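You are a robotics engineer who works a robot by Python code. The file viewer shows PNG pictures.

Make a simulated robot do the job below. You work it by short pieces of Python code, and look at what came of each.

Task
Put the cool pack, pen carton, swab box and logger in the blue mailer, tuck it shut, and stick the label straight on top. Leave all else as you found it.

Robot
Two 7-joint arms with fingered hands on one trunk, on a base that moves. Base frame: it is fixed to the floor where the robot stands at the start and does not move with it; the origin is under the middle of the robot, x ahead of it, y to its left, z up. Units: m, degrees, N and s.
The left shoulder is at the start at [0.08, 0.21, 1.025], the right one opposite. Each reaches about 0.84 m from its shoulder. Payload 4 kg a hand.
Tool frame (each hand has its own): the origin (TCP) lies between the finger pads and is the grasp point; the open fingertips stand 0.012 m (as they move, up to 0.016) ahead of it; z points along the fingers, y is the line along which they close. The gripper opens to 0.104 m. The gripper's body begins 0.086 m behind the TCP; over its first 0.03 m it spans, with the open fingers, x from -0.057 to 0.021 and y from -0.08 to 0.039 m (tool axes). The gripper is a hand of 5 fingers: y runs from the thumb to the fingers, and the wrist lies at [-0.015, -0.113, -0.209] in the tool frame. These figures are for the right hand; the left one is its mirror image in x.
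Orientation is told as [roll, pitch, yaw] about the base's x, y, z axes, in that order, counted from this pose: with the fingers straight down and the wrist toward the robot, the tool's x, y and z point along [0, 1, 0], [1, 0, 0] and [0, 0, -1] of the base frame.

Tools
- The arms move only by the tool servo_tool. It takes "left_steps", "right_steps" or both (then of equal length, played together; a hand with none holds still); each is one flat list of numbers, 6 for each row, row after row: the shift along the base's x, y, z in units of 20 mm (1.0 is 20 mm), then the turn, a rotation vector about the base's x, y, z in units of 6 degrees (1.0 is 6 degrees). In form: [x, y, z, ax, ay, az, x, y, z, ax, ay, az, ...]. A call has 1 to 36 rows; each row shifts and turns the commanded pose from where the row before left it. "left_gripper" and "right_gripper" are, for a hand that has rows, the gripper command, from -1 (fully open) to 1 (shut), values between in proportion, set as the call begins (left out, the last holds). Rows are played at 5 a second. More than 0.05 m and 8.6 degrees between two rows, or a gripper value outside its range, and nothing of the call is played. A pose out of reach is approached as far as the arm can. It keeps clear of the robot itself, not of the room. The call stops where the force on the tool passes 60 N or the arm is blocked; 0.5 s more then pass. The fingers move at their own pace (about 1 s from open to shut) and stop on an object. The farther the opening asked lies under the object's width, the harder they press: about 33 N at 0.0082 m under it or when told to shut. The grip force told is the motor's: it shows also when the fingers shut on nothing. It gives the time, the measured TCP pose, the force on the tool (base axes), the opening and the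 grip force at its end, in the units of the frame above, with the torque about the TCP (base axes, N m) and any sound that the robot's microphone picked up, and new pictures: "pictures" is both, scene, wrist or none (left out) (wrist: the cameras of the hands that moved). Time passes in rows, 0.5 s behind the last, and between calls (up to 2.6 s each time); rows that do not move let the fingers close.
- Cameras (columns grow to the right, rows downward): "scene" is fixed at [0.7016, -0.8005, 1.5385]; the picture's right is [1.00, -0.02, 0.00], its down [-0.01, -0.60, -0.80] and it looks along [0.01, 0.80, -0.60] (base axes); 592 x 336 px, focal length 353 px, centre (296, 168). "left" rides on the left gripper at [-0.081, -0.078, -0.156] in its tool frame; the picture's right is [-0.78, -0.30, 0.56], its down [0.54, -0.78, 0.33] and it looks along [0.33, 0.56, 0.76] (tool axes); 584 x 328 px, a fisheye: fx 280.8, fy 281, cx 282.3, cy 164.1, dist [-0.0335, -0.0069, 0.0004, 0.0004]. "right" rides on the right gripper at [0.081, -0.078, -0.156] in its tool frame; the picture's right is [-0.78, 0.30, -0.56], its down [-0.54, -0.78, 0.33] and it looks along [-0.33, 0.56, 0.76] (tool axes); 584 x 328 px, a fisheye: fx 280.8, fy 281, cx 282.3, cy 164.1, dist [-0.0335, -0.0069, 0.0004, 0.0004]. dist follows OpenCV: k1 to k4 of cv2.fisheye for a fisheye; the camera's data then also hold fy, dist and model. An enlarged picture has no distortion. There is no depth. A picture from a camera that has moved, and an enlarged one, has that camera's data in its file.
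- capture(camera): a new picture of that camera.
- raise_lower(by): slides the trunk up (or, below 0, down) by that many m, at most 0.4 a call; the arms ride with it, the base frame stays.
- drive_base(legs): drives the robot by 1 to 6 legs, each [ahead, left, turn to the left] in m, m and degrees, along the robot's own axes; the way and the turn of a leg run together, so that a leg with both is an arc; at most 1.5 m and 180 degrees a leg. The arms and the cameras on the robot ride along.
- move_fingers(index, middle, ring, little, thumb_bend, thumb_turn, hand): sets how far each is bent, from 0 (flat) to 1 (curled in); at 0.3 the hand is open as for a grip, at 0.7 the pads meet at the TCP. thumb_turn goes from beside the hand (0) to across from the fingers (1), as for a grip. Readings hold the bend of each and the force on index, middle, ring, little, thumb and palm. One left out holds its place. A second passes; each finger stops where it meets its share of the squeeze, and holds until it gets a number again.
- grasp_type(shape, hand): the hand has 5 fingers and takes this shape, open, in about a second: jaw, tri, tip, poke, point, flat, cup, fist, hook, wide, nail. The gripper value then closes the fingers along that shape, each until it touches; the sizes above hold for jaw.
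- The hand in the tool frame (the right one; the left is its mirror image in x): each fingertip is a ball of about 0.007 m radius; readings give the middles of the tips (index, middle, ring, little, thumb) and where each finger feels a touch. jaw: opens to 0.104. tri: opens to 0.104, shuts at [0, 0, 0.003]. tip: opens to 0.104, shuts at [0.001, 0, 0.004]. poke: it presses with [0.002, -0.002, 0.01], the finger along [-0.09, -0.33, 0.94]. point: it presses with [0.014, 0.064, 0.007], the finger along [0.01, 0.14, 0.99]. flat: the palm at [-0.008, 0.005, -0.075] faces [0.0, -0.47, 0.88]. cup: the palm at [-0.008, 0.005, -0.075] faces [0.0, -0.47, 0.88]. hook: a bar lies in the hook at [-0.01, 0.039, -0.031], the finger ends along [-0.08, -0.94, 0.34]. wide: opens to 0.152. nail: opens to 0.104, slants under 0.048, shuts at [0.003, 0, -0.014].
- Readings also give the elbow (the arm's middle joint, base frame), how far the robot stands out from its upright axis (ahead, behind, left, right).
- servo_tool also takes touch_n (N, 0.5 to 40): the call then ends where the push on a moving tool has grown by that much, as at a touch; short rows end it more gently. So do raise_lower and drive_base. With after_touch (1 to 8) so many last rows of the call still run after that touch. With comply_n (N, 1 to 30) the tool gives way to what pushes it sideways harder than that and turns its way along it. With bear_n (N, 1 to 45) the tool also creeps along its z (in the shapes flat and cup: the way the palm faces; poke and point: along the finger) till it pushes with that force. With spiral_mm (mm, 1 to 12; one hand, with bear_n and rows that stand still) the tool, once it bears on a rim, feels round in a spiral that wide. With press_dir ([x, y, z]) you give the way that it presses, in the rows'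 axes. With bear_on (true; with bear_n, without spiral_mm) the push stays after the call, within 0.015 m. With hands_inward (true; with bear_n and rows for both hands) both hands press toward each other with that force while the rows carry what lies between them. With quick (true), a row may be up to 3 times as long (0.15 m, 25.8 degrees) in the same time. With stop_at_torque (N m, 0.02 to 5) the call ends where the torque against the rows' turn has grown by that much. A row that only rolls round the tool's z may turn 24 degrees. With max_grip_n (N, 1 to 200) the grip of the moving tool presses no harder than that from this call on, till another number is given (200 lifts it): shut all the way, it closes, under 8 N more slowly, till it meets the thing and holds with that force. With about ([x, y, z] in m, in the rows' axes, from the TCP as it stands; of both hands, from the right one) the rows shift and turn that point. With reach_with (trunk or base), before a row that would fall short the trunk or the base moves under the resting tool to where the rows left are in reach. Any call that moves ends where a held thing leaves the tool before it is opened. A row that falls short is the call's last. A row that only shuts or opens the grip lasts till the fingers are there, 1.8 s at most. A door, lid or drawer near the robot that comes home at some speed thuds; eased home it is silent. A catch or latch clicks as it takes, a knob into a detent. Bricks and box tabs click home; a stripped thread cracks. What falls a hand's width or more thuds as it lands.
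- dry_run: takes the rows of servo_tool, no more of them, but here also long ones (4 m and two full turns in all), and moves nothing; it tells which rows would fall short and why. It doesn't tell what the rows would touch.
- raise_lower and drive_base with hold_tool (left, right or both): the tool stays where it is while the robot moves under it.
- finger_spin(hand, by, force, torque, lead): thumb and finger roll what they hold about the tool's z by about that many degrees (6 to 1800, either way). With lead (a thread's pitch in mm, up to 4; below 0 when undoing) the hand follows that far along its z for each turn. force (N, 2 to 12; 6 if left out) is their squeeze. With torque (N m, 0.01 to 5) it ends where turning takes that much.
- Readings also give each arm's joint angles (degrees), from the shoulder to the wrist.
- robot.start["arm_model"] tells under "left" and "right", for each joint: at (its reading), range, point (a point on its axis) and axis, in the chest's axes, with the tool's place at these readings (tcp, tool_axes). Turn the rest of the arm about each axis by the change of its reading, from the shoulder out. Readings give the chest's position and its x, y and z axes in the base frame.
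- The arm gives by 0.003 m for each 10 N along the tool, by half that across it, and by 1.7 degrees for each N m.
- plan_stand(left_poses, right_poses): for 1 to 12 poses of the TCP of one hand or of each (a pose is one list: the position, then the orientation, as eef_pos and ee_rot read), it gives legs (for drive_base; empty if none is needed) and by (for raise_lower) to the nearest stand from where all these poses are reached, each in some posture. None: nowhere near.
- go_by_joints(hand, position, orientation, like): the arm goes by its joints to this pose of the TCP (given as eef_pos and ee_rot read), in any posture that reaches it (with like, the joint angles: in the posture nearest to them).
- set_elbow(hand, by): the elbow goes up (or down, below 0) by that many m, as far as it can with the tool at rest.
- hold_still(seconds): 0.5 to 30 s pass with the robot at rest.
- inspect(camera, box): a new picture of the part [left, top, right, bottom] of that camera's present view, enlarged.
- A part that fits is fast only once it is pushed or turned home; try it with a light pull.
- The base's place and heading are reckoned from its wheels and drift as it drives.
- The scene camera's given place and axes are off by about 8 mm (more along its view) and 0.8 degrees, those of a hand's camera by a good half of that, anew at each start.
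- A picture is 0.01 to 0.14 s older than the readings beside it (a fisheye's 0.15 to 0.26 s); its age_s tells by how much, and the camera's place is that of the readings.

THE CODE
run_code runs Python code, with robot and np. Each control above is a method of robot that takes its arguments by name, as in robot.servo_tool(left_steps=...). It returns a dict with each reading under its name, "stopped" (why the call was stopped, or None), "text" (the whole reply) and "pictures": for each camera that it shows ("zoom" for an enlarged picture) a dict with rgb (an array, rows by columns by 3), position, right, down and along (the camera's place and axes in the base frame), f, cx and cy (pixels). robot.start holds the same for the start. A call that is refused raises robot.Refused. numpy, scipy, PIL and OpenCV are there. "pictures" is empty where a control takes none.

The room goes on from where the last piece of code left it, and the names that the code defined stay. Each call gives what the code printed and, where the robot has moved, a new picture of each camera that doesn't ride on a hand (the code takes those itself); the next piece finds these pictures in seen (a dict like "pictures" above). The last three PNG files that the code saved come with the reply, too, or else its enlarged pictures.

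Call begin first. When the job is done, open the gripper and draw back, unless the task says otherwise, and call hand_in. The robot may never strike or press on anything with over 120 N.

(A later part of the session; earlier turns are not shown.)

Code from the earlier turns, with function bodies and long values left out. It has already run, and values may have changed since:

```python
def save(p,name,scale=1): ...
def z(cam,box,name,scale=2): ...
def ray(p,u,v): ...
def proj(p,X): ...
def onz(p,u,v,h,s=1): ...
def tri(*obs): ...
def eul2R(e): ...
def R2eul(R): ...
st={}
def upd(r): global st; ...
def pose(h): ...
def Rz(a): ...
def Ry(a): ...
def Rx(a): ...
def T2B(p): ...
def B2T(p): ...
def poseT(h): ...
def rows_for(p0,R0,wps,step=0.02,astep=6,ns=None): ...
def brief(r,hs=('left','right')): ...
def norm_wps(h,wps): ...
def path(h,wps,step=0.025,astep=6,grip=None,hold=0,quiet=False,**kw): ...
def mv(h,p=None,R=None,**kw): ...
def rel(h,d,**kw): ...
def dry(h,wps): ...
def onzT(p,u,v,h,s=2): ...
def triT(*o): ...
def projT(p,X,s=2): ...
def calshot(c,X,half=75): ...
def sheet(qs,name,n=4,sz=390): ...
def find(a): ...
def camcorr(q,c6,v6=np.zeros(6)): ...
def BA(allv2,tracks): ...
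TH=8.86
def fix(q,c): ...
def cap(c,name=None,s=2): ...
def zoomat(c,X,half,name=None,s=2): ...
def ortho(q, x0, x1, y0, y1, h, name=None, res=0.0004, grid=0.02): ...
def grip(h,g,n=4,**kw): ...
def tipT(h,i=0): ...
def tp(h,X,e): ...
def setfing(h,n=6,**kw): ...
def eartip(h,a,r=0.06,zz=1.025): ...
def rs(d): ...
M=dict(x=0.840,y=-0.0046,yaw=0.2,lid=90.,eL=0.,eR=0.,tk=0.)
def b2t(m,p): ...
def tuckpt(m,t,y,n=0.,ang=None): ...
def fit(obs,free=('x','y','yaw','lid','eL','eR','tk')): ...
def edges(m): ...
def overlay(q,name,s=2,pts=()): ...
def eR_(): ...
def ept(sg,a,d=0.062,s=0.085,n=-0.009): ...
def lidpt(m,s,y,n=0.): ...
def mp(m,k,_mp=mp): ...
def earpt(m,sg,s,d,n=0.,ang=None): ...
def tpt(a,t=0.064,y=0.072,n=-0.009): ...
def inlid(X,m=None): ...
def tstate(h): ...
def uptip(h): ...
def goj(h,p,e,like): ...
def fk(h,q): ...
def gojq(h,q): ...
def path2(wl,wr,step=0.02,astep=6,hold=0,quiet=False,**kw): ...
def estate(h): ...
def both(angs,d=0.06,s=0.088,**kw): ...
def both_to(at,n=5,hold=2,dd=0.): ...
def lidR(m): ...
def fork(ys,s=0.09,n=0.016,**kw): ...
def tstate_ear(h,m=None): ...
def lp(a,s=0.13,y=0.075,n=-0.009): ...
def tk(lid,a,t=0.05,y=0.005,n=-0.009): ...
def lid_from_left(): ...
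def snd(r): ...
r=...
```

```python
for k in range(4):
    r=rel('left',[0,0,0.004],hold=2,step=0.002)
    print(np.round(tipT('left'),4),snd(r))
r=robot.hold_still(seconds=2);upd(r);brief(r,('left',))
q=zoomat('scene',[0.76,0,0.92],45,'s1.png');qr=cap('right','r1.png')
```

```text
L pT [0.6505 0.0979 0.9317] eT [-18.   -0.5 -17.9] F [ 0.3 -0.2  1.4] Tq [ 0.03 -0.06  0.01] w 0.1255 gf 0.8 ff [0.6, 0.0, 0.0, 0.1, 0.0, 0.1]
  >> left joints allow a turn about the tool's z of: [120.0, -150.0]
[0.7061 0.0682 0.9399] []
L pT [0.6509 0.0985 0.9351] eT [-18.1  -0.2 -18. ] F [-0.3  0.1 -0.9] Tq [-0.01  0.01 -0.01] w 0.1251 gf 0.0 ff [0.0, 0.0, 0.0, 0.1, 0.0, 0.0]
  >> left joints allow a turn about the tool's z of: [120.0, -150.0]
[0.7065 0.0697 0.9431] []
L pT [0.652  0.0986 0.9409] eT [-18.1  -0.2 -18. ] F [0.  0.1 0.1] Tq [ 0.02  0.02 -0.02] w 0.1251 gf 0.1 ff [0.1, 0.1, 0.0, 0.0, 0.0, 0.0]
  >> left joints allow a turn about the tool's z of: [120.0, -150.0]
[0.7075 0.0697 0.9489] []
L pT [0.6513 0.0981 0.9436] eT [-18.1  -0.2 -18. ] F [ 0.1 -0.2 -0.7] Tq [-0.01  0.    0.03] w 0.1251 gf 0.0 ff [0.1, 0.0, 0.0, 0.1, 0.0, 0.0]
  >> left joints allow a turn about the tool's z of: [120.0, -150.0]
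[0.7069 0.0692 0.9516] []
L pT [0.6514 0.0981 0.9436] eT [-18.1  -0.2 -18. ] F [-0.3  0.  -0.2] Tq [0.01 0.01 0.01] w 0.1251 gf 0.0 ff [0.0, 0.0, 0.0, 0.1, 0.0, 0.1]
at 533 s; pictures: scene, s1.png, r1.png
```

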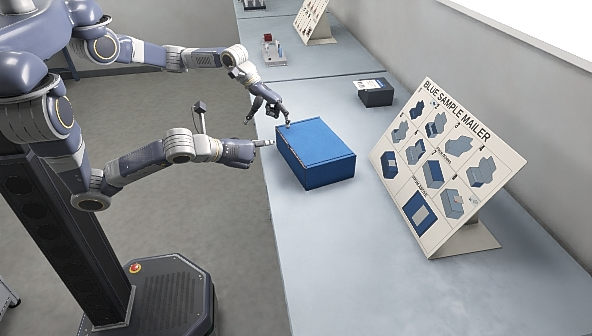

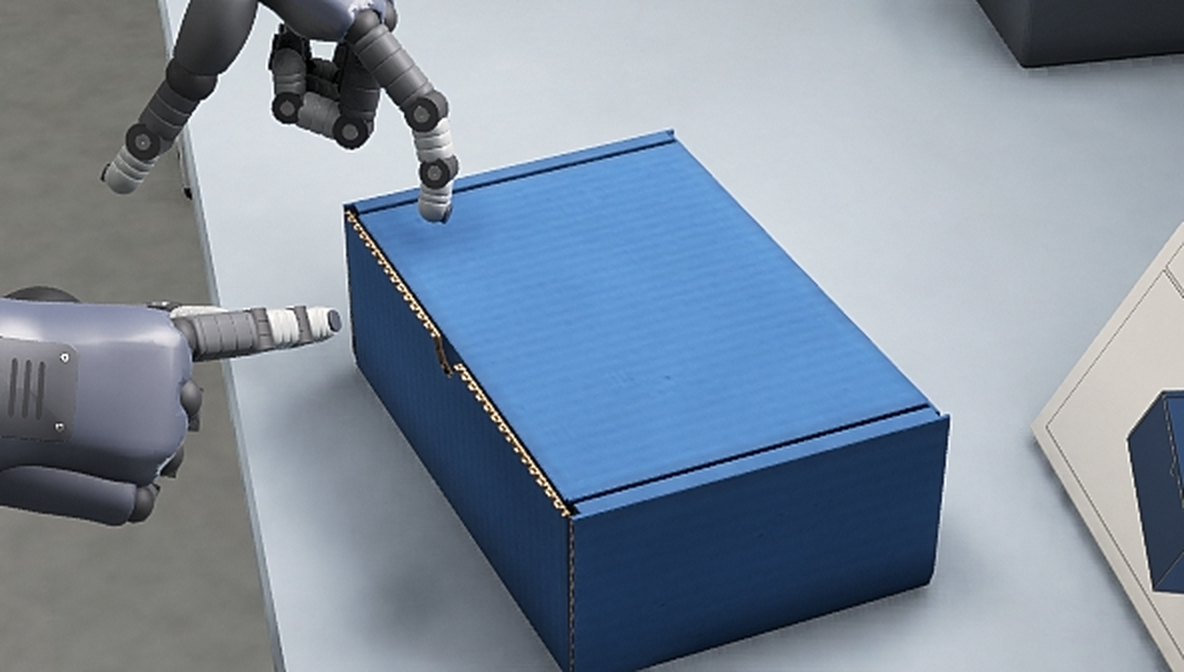

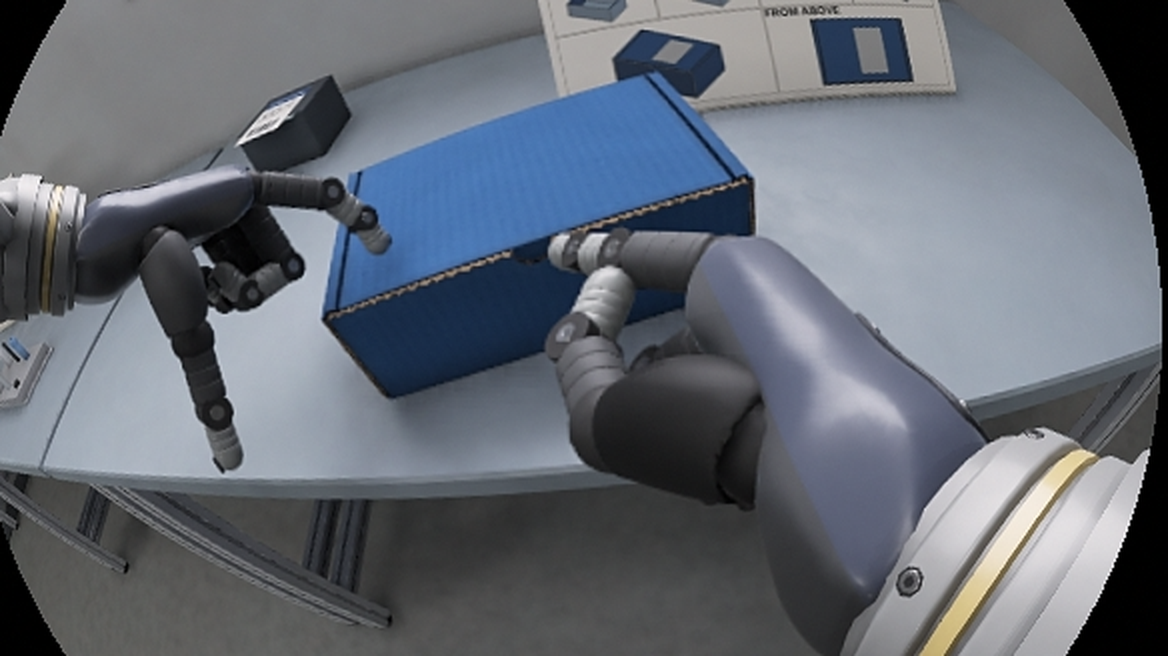

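```python
M['lid']=0
path('left',[([0.651,0.10,1.0],[-18,0,-18]),([0.68,0.24,1.08],[-25,0,-5])],step=0.02)
print(st['left_joint angles'])
r=robot.grasp_type(shape='jaw',hand='left');upd(r)
print(dry('right',[([0.56,-0.12,0.97],[50,0,-15])])['text'])
q=zoomat('scene',[1.02,-0.22,0.98],70,'s1.png')
```

```text
L pT [0.6792 0.2386 1.08  ] eT [-24.7   0.   -5.2] F [-0.5  0.3 -0.3] Tq [0.01 0.03 0.  ] w 0.1251 gf 0.0 ff [0.0, 0.0, 0.0, 0.0, 0.0, 0.1]
  >> left joints allow a turn about the tool's z of: [90.0, -120.0]
[55.9, 77.1, -61.7, 82.3, 82.6, -73.1, 22.9]
right hand would fall short: row 1 (row 1: joint 1 at its end (1 is at the shoulder); short by 0.012 m and 0.0 degrees; another posture of the arm reaches the last pose; with reach_with the robot looks for a place from which the rows are in reach)
right fingertips at the last pose, as now bent (base frame): [[0.641, -0.024, 0.991], [0.559, -0.081, 0.999], [0.555, -0.095, 0.99], [0.554, -0.105, 0.983], [0.604, -0.05, 1.007]]
right hand would fall short: row 1 (row 1: joint 1 at its end (1 is at the shoulder); short by 0.012 m and 0.0 degrees; another posture of the arm reaches the last pose; with reach_with the robot looks for a place from which the rows are in reach)
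right fingertips at the last pose, as now bent (base frame): [[0.641, -0.024, 0.991], [0.559, -0.081, 0.999], [0.555, -0.095, 0.99], [0.554, -0.105, 0.983], [0.604, -0.05, 1.007]]
at 538 s; pictures: scene, s1.png
```

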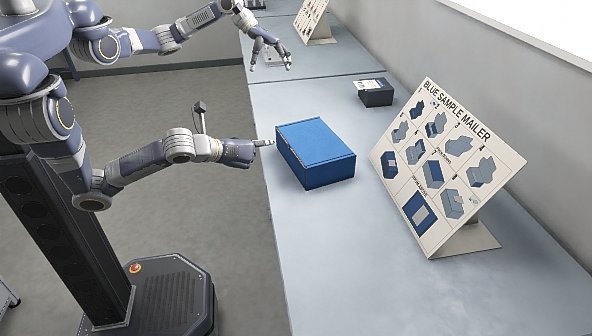

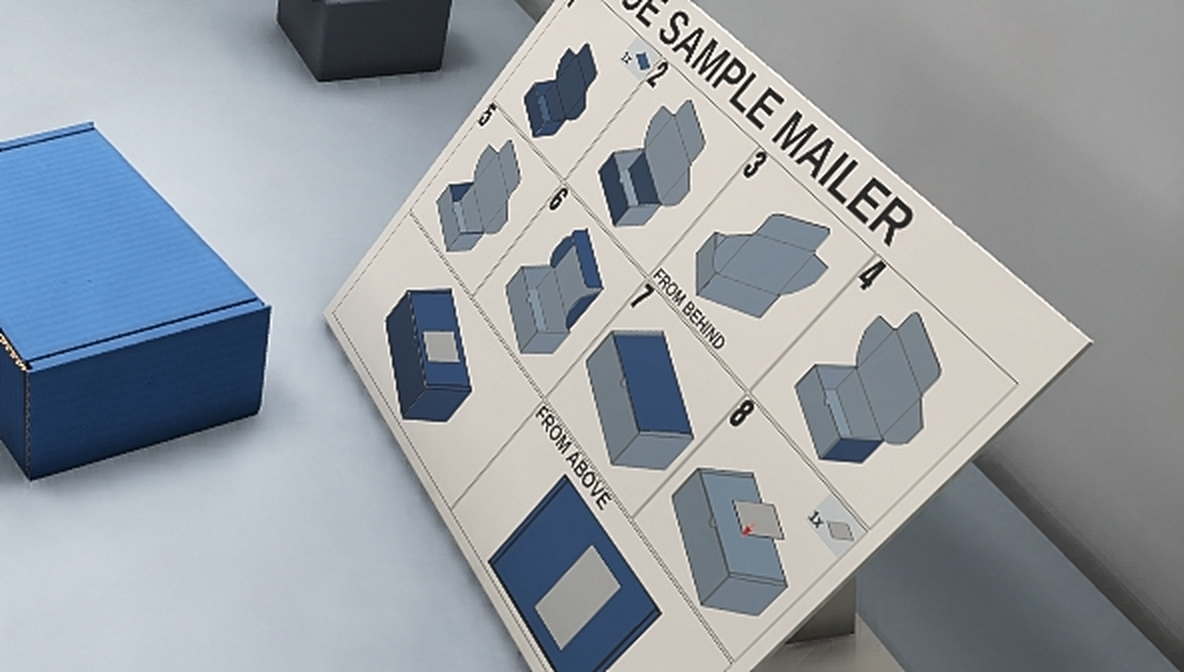

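```python
r=robot.raise_lower(by=0.16);upd(r);brief(r,('left','right'))
try:
    goj('right',[0.62,-0.28,1.17],[45,0,0],[75,45,-46,81,104,-84,13])
except Exception as e: print('ERR',e)
print(st['right_joint angles'],st['right_elbow'])
```

```text
L pT [0.6784 0.2401 1.2393] eT [-24.7   0.1  -5.2] F [-0.  -0.1  0.2] Tq [ 0.01  0.01 -0.02] w 0.0975 gf 0.1 ff [0.0, 0.1, 0.0, 0.0, 0.1, 0.0]
R pT [ 0.5741 -0.0406  1.1099] eT [ 50.1   0.2 -17.1] F [ 0.4  0.  -0.2] Tq [ 0.03 -0.01 -0.05] w 0.0328 gf 0.1 ff [0.0, 0.0, 0.0, 0.1, 0.1, 0.0]
R pT [ 0.6207 -0.2795  1.1713] eT [44.9  0.2  0. ] F [-0.5  0.4 -0.7] Tq [-0.01  0.   -0.01] w 0.0328 gf 0.1 ff [0.0, 0.1, 0.1, 0.1, 0.1, 0.0]
[72.0, 52.5, -59.4, 89.2, 86.2, -72.2, 15.5] [ 0.234  -0.4437  1.1791]
[72.0, 52.5, -59.4, 89.2, 86.2, -72.2, 15.5] [0.2996, -0.4024, 1.1791]
at 546 s; pictures: scene
```

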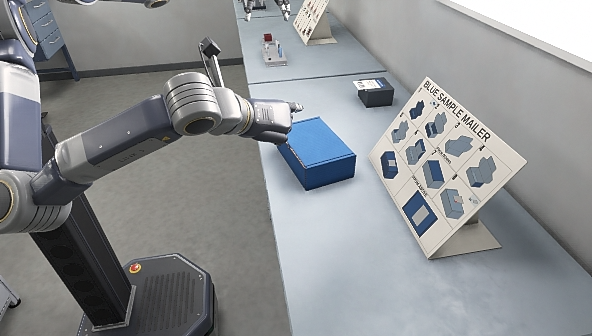

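```python
path('right',[([0.56,-0.34,1.28],[45,0,0])],step=0.025)
print(st['right_joint angles'])
r=robot.grasp_type(shape='jaw',hand='right');upd(r)
def poseB(p,e):
    R=Rz(TH)@(np.array(e) if np.shape(e)==(3,3) else eul2R(e))
    return [float(x) for x in T2B(p)]+[float(x) for x in R2eul(R)]
r=robot.plan_stand(left_poses=[poseB([1.045,0.37,0.925],[0,-60,0]),poseB([0.97,0.37,0.93],[0,-60,0]),poseB([1.0,0.37,1.03],[0,-55,0])])
print(r['text'])
print(st['robot x, y, heading'],B2T(st['chest position']))
```

```text
R pT [ 0.5605 -0.341   1.2805] eT [45.2 -0.2 -0.2] F [1.1 1.1 0.3] Tq [-0.01 -0.01 -0.01] w 0.0328 gf 0.1 ff [0.1, 0.0, 0.0, 0.0, 0.0, 0.0]
  >> right joints allow a turn about the tool's z of: [100.0, -90.0]
[79.9, 64.6, -49.0, 91.5, 99.3, -85.9, 20.0]
legs: [[0.225, 0.075, 0.0]]
by: -0.2
[0.0972, 0.0047, 9.3] [ 0.1007 -0.0071  1.3691]
at 551 s; pictures: scene
```

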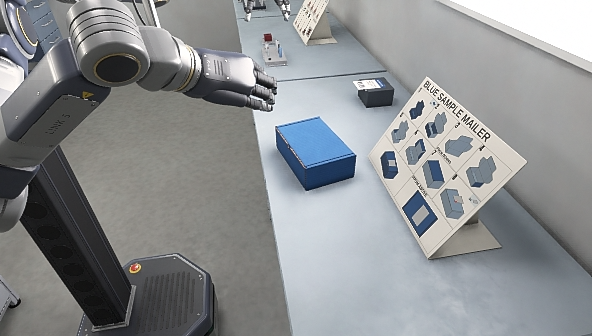

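```python
r=robot.drive_base(legs=[[0.235,0.085,0]]);upd(r);print(r['stopped'],st['robot x, y, heading']);brief(r,('left','right'))
print(st['left_joint angles'])
print(dry('left',[([0.93,0.37,1.25],[0,-45,0])])['text'][:300])
```

```text
None [0.3155, 0.1266, 9.2]
L pT [0.9135 0.3245 1.2401] eT [-24.7   0.2  -4.9] F [ 0.2 -0.2 -0.6] Tq [0.02 0.01 0.02] w 0.0975 gf 0.0 ff [0.1, 0.0, 0.0, 0.0, 0.0, 0.0]
R pT [ 0.7983 -0.2545  1.2794] eT [45.1 -0.1  0. ] F [-0.3  0.6 -0.1] Tq [ 0.02  0.04 -0.01] w 0.0941 gf 0.1 ff [0.1, 0.0, 0.0, 0.0, 0.0, 0.0]
[56.1, 77.4, -62.5, 82.2, 83.2, -72.4, 22.9]
every row is in reach
left fingertips at the last pose, as now bent (base frame): [[0.906, 0.511, 1.29], [0.904, 0.528, 1.289], [0.898, 0.543, 1.292], [0.881, 0.557, 1.304], [0.82, 0.504, 1.207]]
every row is in reach
left fingertips at the last pose, as now bent (base frame): [[0.906, 0.511, 1.29], [0.904, 0.528, 1.289], [0.898, 0.543, 1.292], [0.881, 0.557, 1.304], [0.82, 0.504, 1.207]]
at 555 s; pictures: scene
```

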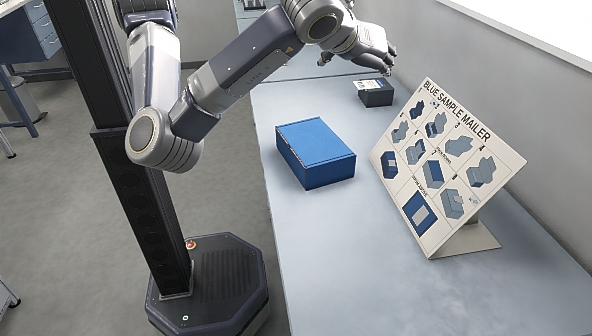

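```python
path('left',[([0.95,0.38,1.22],[0,-30,0])],step=0.02)
r=robot.raise_lower(by=-0.17);upd(r);brief(r,('left','right'))
print(st['left_joint angles'],B2T(st['left_elbow']),B2T(st['right_elbow']))
qa0=cap('left','l1.png')
qa=zoomat('left',[1.085,0.37,0.922],75,'z1.png')
qs=zoomat('scene',[1.085,0.37,0.91],25,'s1.png')
```

```text
L pT [0.9503 0.3805 1.2207] eT [ -0.1 -30.   -0.2] F [-0.2 -0.2  0. ] Tq [ 0.04 -0.01  0.02] w 0.0975 gf 0.1 ff [0.0, 0.0, 0.0, 0.0, 0.0, 0.1]
  >> left joints allow a turn about the tool's z of: [190.0, -90.0]
L pT [0.9489 0.3829 1.0513] eT [ -0.1 -30.1  -0.2] F [ 0.1 -0.4  0.2] Tq [-0.01  0.   -0.01] w 0.0975 gf 0.0 ff [0.1, 0.1, 0.0, 0.0, 0.0, 0.0]
R pT [ 0.7951 -0.2549  1.1107] eT [45.1 -0.2  0. ] F [-0.1  0.2 -0.9] Tq [0.   0.01 0.01] w 0.0941 gf 0.0 ff [0.0, 0.0, 0.1, 0.0, 0.0, 0.0]
[65.6, 65.8, -73.6, 100.7, 34.3, -49.7, 34.6] [0.5033 0.5433 1.07  ] [ 0.4444 -0.3937  1.0589]
at 564 s; pictures: scene, l1.png, z1.png, s1.png
```

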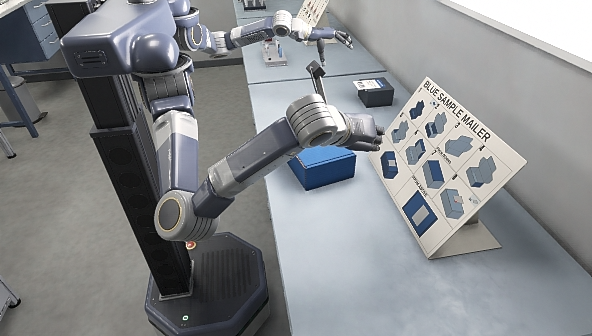

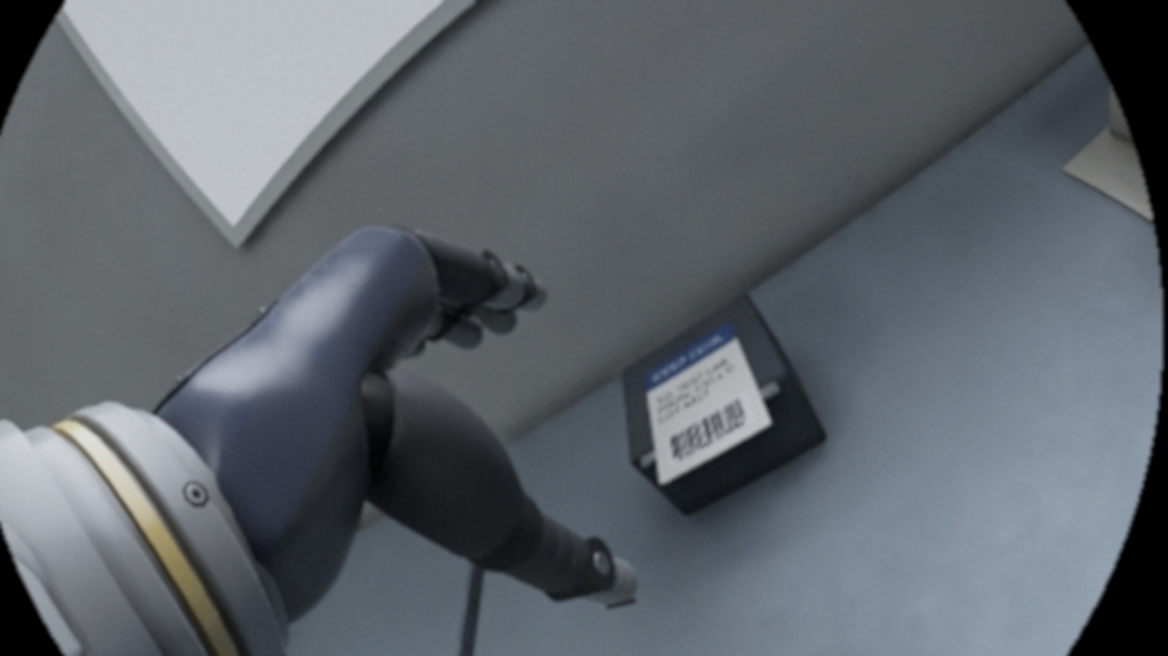

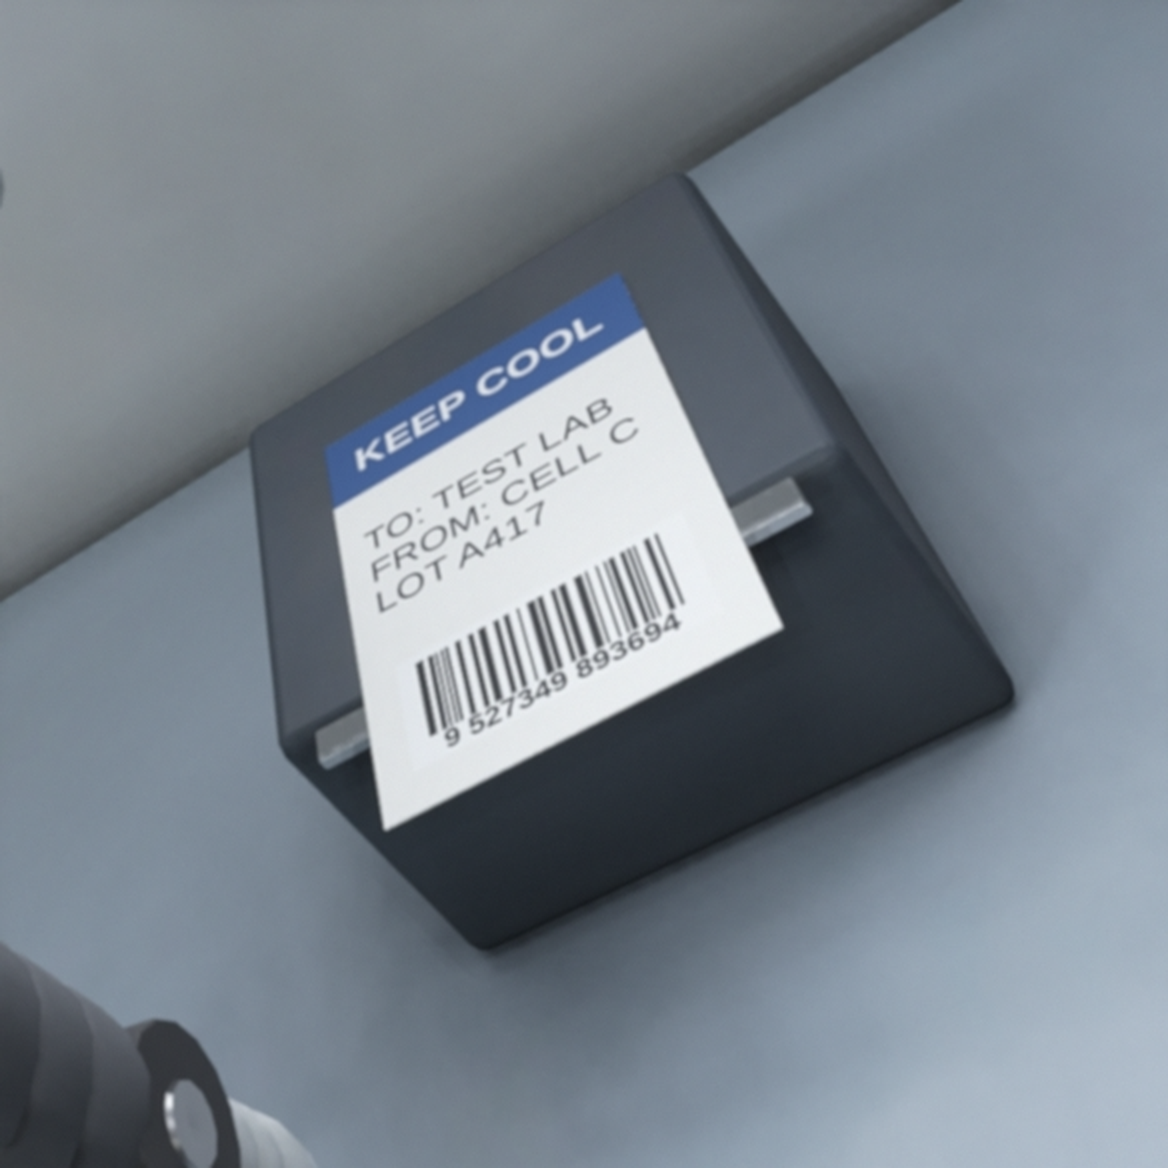

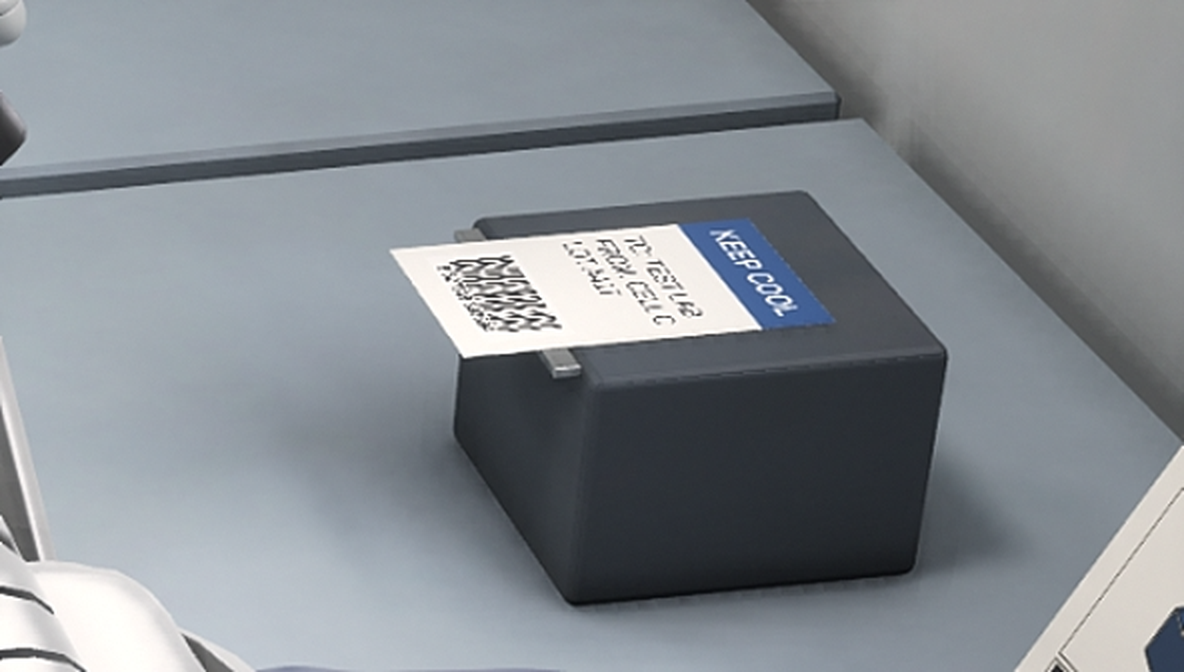

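```python
A={'NL':(385,831),'NR':(784,628),'FR':(621,273),'FL':(326,448)}
S={'NL':(390,249),'NR':(464,358),'FR':(835,323),'FL':(748,218)}
for k in A: print(k,triT((qa,*A[k],2),(qs,*S[k],2)))
print(onzT(qa,485/2,950/2,0.8505),onzT(qa,1015/2,700/2,0.8505))
r=robot.grasp_type(shape='tri',hand='left');upd(r);print(st['left_fingertips'])
print(dry('left',[([0.96,0.375,0.97],[0,-55,0])])['text'][:300])
```

```text
NL (array([1.0291, 0.406 , 0.9252]), array([0.0011, 0.0011]))
NR (array([1.0281, 0.3307, 0.9246]), array([0.0008, 0.0008]))
FR (array([1.1411, 0.3292, 0.9248]), array([0.0013, 0.0013]))
FL (array([1.1426, 0.4042, 0.9251]), array([0.0014, 0.0014]))
[1.268  0.4699 0.8505] [1.2504 0.378  0.8505]
[[-0.0078, 0.057, 0.0026], [0.0085, 0.0589, 0.0035], [0.0246, -0.0061, -0.0536], [0.0362, -0.0081, -0.0574], [0.0007, -0.0596, 0.0012]]
every row is in reach
left fingertips at the last pose, as now bent (base frame): [[0.926, 0.515, 1.014], [0.925, 0.532, 1.016], [0.838, 0.535, 0.995], [0.831, 0.546, 0.996], [0.857, 0.511, 0.92]]
every row is in reach
left fingertips at the last pose, as now bent (base frame): [[0.926, 0.515, 1.014], [0.925, 0.532, 1.016], [0.838, 0.535, 0.995], [0.831, 0.546, 0.996], [0.857, 0.511, 0.92]]
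at 568 s; pictures: scene
```

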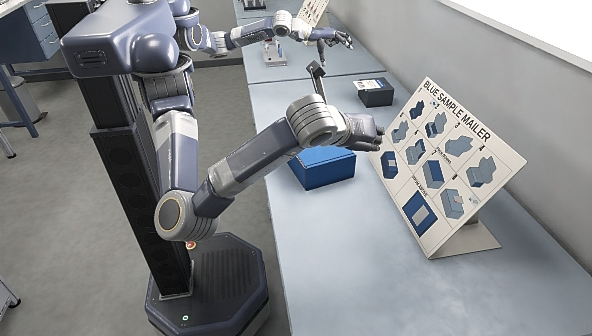

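```python
path('left',[([0.96,0.37,0.97],[0,-55,0])],step=0.015)
print(st['left_joint angles'],B2T(st['left_elbow']))
qb=zoomat('left',[1.07,0.37,0.91],75,'z1.png')
for g in [0,0.4,0.7,1.0]:
    grip('left',g,4,max_grip_n=8)
    print(g,st['left_grip_width'],st['left_fingertips'],st['left_finger forces'])
qs2=zoomat('scene',[0.97,0.37,0.95],45,'s1.png')
cap('left','l1.png');
```

```text
L pT [0.9594 0.3686 0.9699] eT [  0.6 -55.   -0.6] F [0.  0.  0.6] Tq [-0.03 -0.04  0.02] w 0.0967 gf 0.0 ff [0.0, 0.0, 0.0, 0.0, 0.1, 0.0]
  >> left joints allow a turn about the tool's z of: [110.0, -300.0]
[72.8, 26.9, -75.0, 93.4, -6.4, -9.1, 32.0] [0.4281 0.4222 0.9309]
0 0.0524 [[-0.0095, 0.0329, 0.004], [0.009, 0.0344, 0.0034], [0.0253, -0.0081, -0.056], [0.0367, -0.0083, -0.0619], [0.0003, -0.034, 0.0031]] [0.0, 0.1, 0.0, 0.1, 0.1, 0.0]
0.4 0.0326 [[-0.0088, 0.0216, 0.0037], [0.01, 0.0232, 0.0039], [0.0253, -0.0081, -0.056], [0.0367, -0.0083, -0.0619], [0.0002, -0.0242, 0.0033]] [0.0, 0.0, 0.0, 0.0, 0.0, 0.1]
0.7 0.0141 [[-0.0085, 0.015, 0.0043], [0.0094, 0.0146, 0.0041], [0.0253, -0.0066, -0.056], [0.036, -0.0084, -0.0622], [-0.0006, -0.0159, 0.0029]] [0.0, 0.0, 0.0, 0.1, 0.0, 0.1]
1.0 0.0002 [[-0.0092, 0.0042, 0.0049], [0.0082, 0.005, 0.0027], [0.0247, -0.0076, -0.0635], [0.0363, -0.0075, -0.0677], [-0.0003, -0.0028, 0.003]] [0.0, 0.1, 0.1, 0.0, 0.0, 0.1]
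at 580 s; pictures: scene, z1.png, s1.png, l1.png
```

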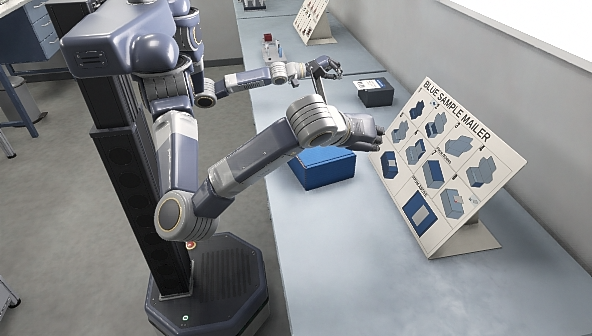

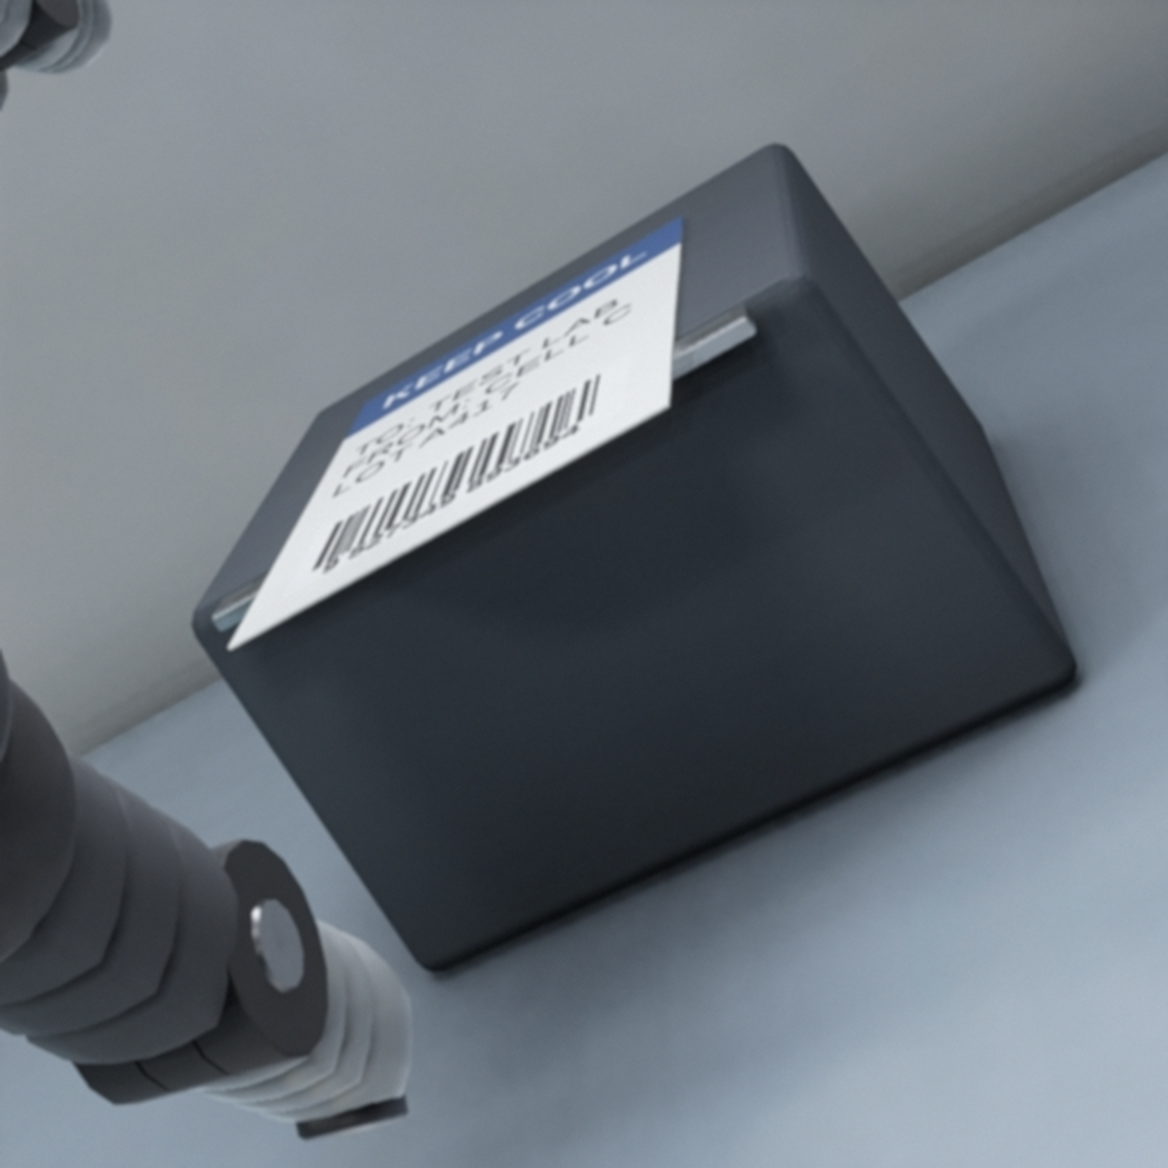

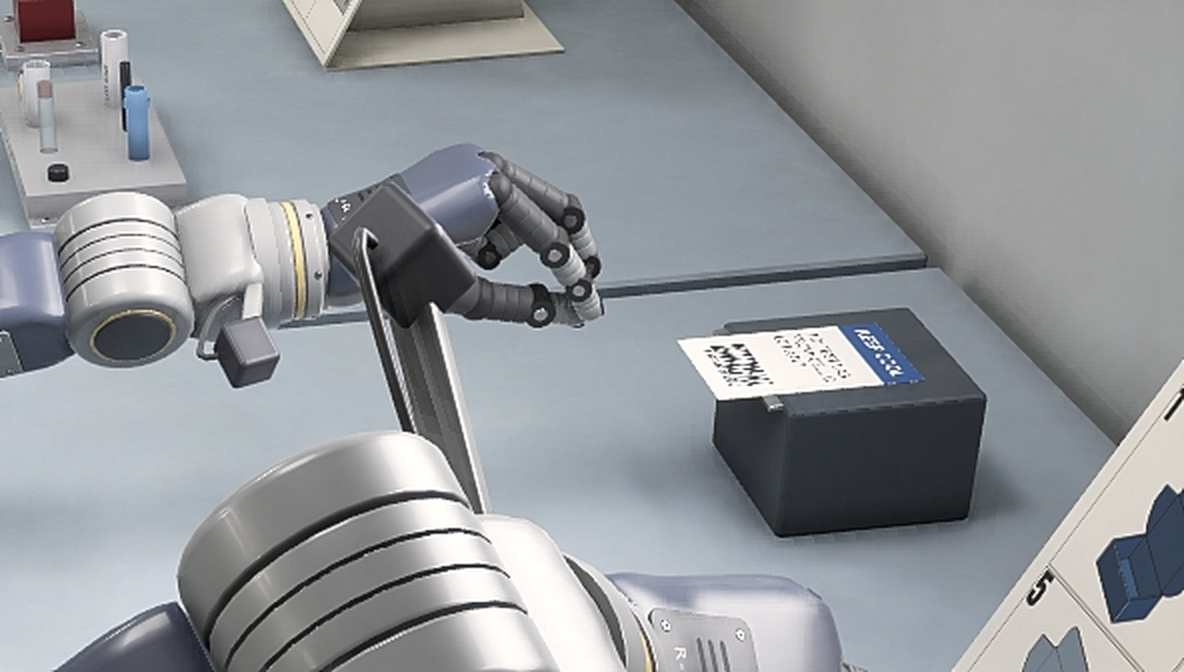

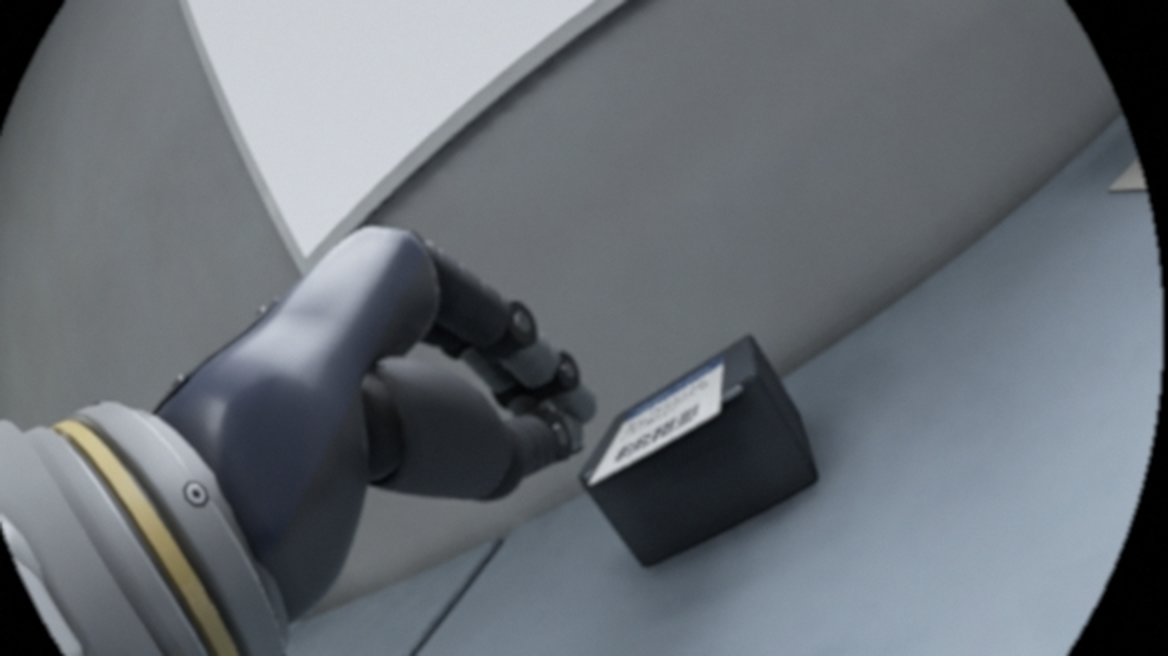

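```python
B={'NL':(228,649),'NR':(668,407),'FR':(684,219),'FL':(366,400)}
for k in A: print(k,triT((qa,*A[k],2),(qb,*B[k],2)),triT((qs,*S[k],2),(qb,*B[k],2))[0])
print('bar',triT((qa,812,510,2),(qb,755,330,2)),triT((qa,812,510,2),(qs,553,376,2)))
print('bot',onzT(qa,485,950,0.8505),onzT(qa,1015,700,0.8505),onzT(qb,437,972,0.8505),onzT(qb,1078,678,0.8505))
grip('left',0.3,4)
r=robot.set_elbow(hand='left',by=0.09);upd(r);print(st['left_joint angles'],B2T(st['left_elbow']))
path('left',[([1.0,0.368,0.935],[0,-60,-1])],step=0.01,hold=2,touch_n=5)
print(st['left_joint angles'],B2T(st['left_elbow']),[tipT('left',i) for i in (0,1,4)])
qc=zoomat('left',[1.04,0.37,0.925],60,'z1.png')
qs2=zoomat('scene',[1.0,0.37,0.92],35,'s1.png')
```

```text
NL (array([1.0279, 0.4054, 0.9249]), array([0.0003, 0.0003])) [1.03   0.4064 0.9251]
NR (array([1.0267, 0.3305, 0.9248]), array([0., 0.])) [1.0287 0.331  0.9246]
FR (array([1.1398, 0.3292, 0.924 ]), array([0.0003, 0.0003])) [1.1421 0.3301 0.9244]
FL (array([1.1395, 0.4031, 0.9255]), array([0.0001, 0.0001])) [1.1434 0.4045 0.9255]
bar (array([1.0508, 0.3184, 0.9218]), array([0.0001, 0.0001])) (array([1.0513, 0.3185, 0.9223]), array([0.0007, 0.0007]))
bot [1.0625 0.425  0.8505] [1.0607 0.3102 0.8505] [1.0638 0.4245 0.8505] [1.063  0.3101 0.8505]
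[74.1, 52.8, -101.2, 93.4, -56.7, -26.5, 109.5] [0.4552 0.5265 1.0171]
L pT [0.9994 0.3687 0.9358] eT [ -0.2 -60.3  -0.9] F [-0.8  0.1  0.8] Tq [ 0.01 -0.01 -0.03] w 0.0361 gf 0.1 ff [0.0, 0.1, 0.0, 0.0, 0.0, 0.1]
  >> left joints allow a turn about the tool's z of: [110.0, -300.0]
[64.5, 47.4, -95.6, 76.6, -89.4, -27.1, 139.2] [0.4881 0.501  1.0004] [array([1.0151, 0.3585, 0.9564]), array([1.0157, 0.3779, 0.9557]), array([0.9886, 0.3692, 0.9118])]
at 590 s; pictures: scene, z1.png, s1.png
```

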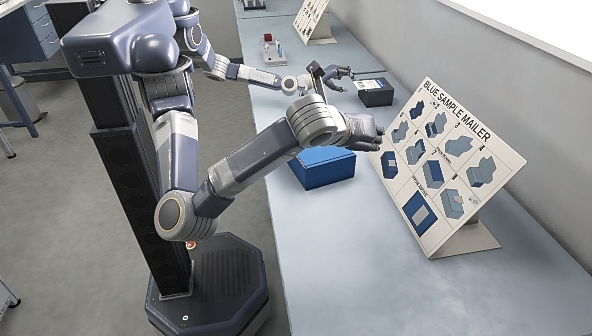

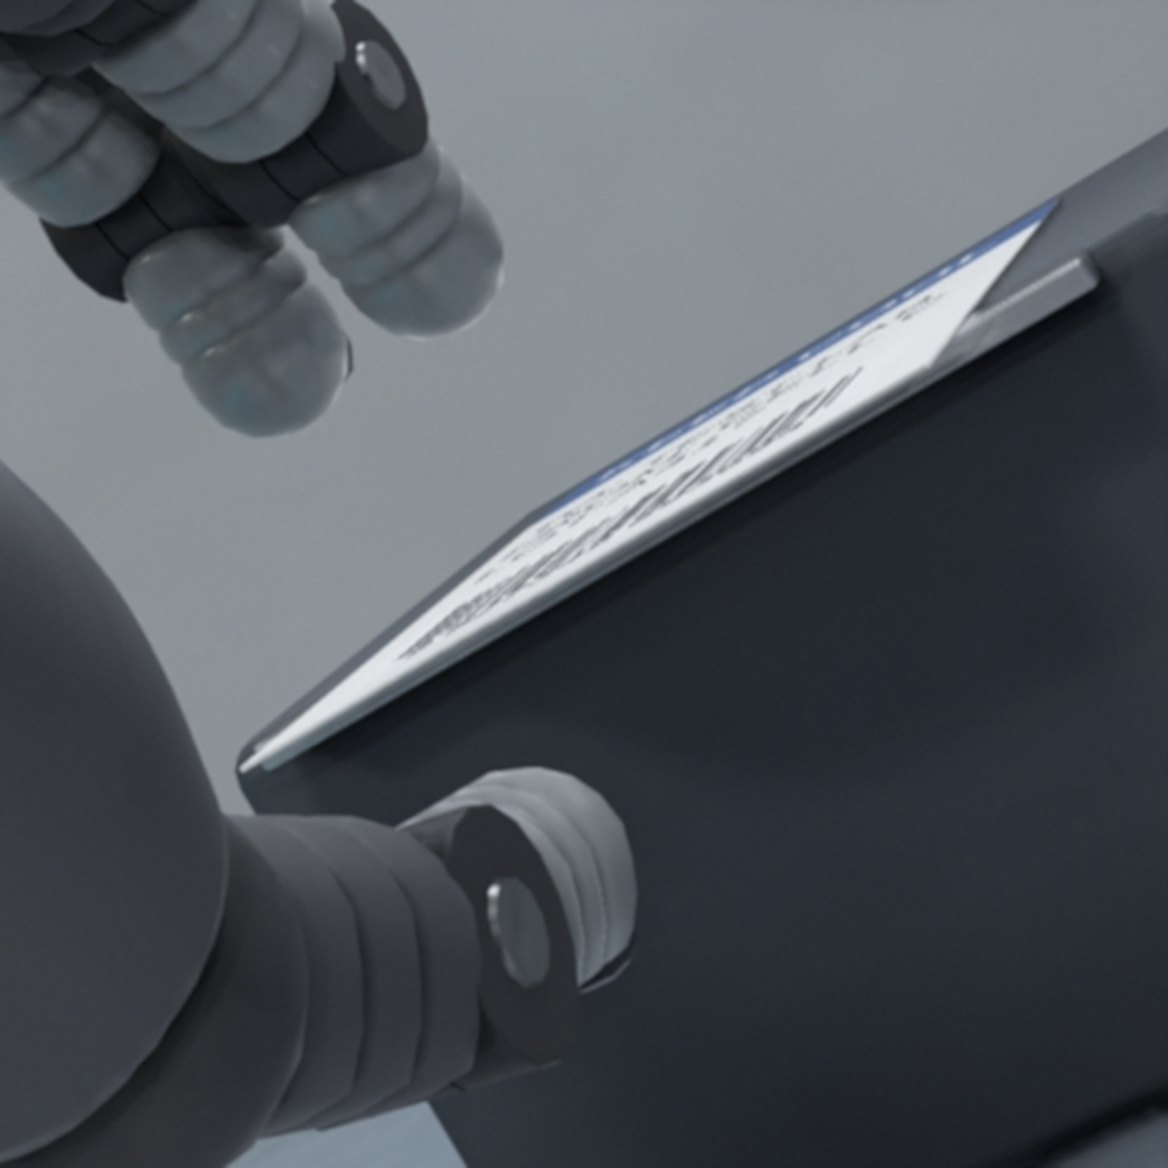

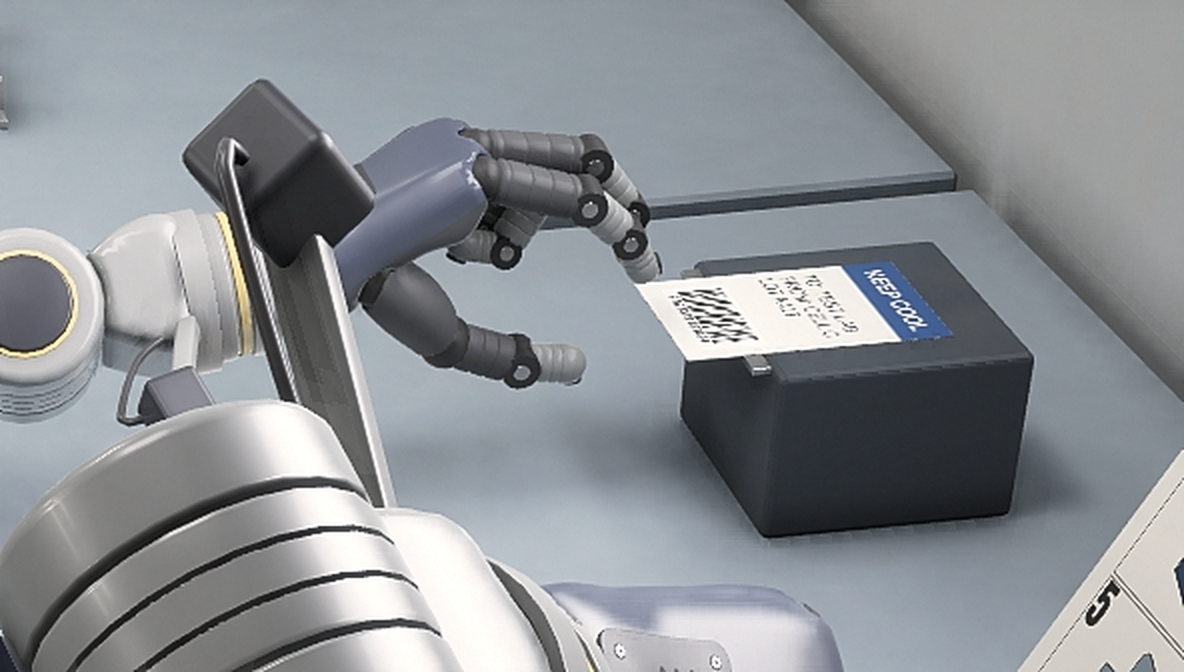

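```python
path('left',[([1.015,0.368,0.928],[0,-60,-1]),([1.0375,0.368,0.9275],[0,-60,-1])],step=0.005,hold=3,touch_n=4)
grip('left',0.62,4,max_grip_n=6)
brief(st,('left',)) if False else None
print(poseT('left')[0],st['left_grip_width'],[tipT('left',i) for i in (0,1,4)],st['left_finger forces'])
qc=zoomat('left',[1.04,0.37,0.925],60,'z1.png')
qs2=zoomat('scene',[1.04,0.37,0.92],25,'s1.png')
```

```text
L pT [1.0388 0.3656 0.9281] eT [ -0.  -59.9  -1.1] F [0.3 0.6 0.5] Tq [-0.01 -0.02  0.02] w 0.0361 gf 0.0 ff [0.1, 0.0, 0.0, 0.0, 0.0, 0.0]
  >> left joints allow a turn about the tool's z of: [120.0, -290.0]
[1.0388 0.3655 0.9279] 0.0181 [array([1.0509, 0.3561, 0.9398]), array([1.0509, 0.3738, 0.9409]), array([1.0326, 0.3658, 0.9113])] [0.0, 0.0, 0.1, 0.0, 0.0, 0.0]
at 598 s; pictures: scene, z1.png, s1.png
```

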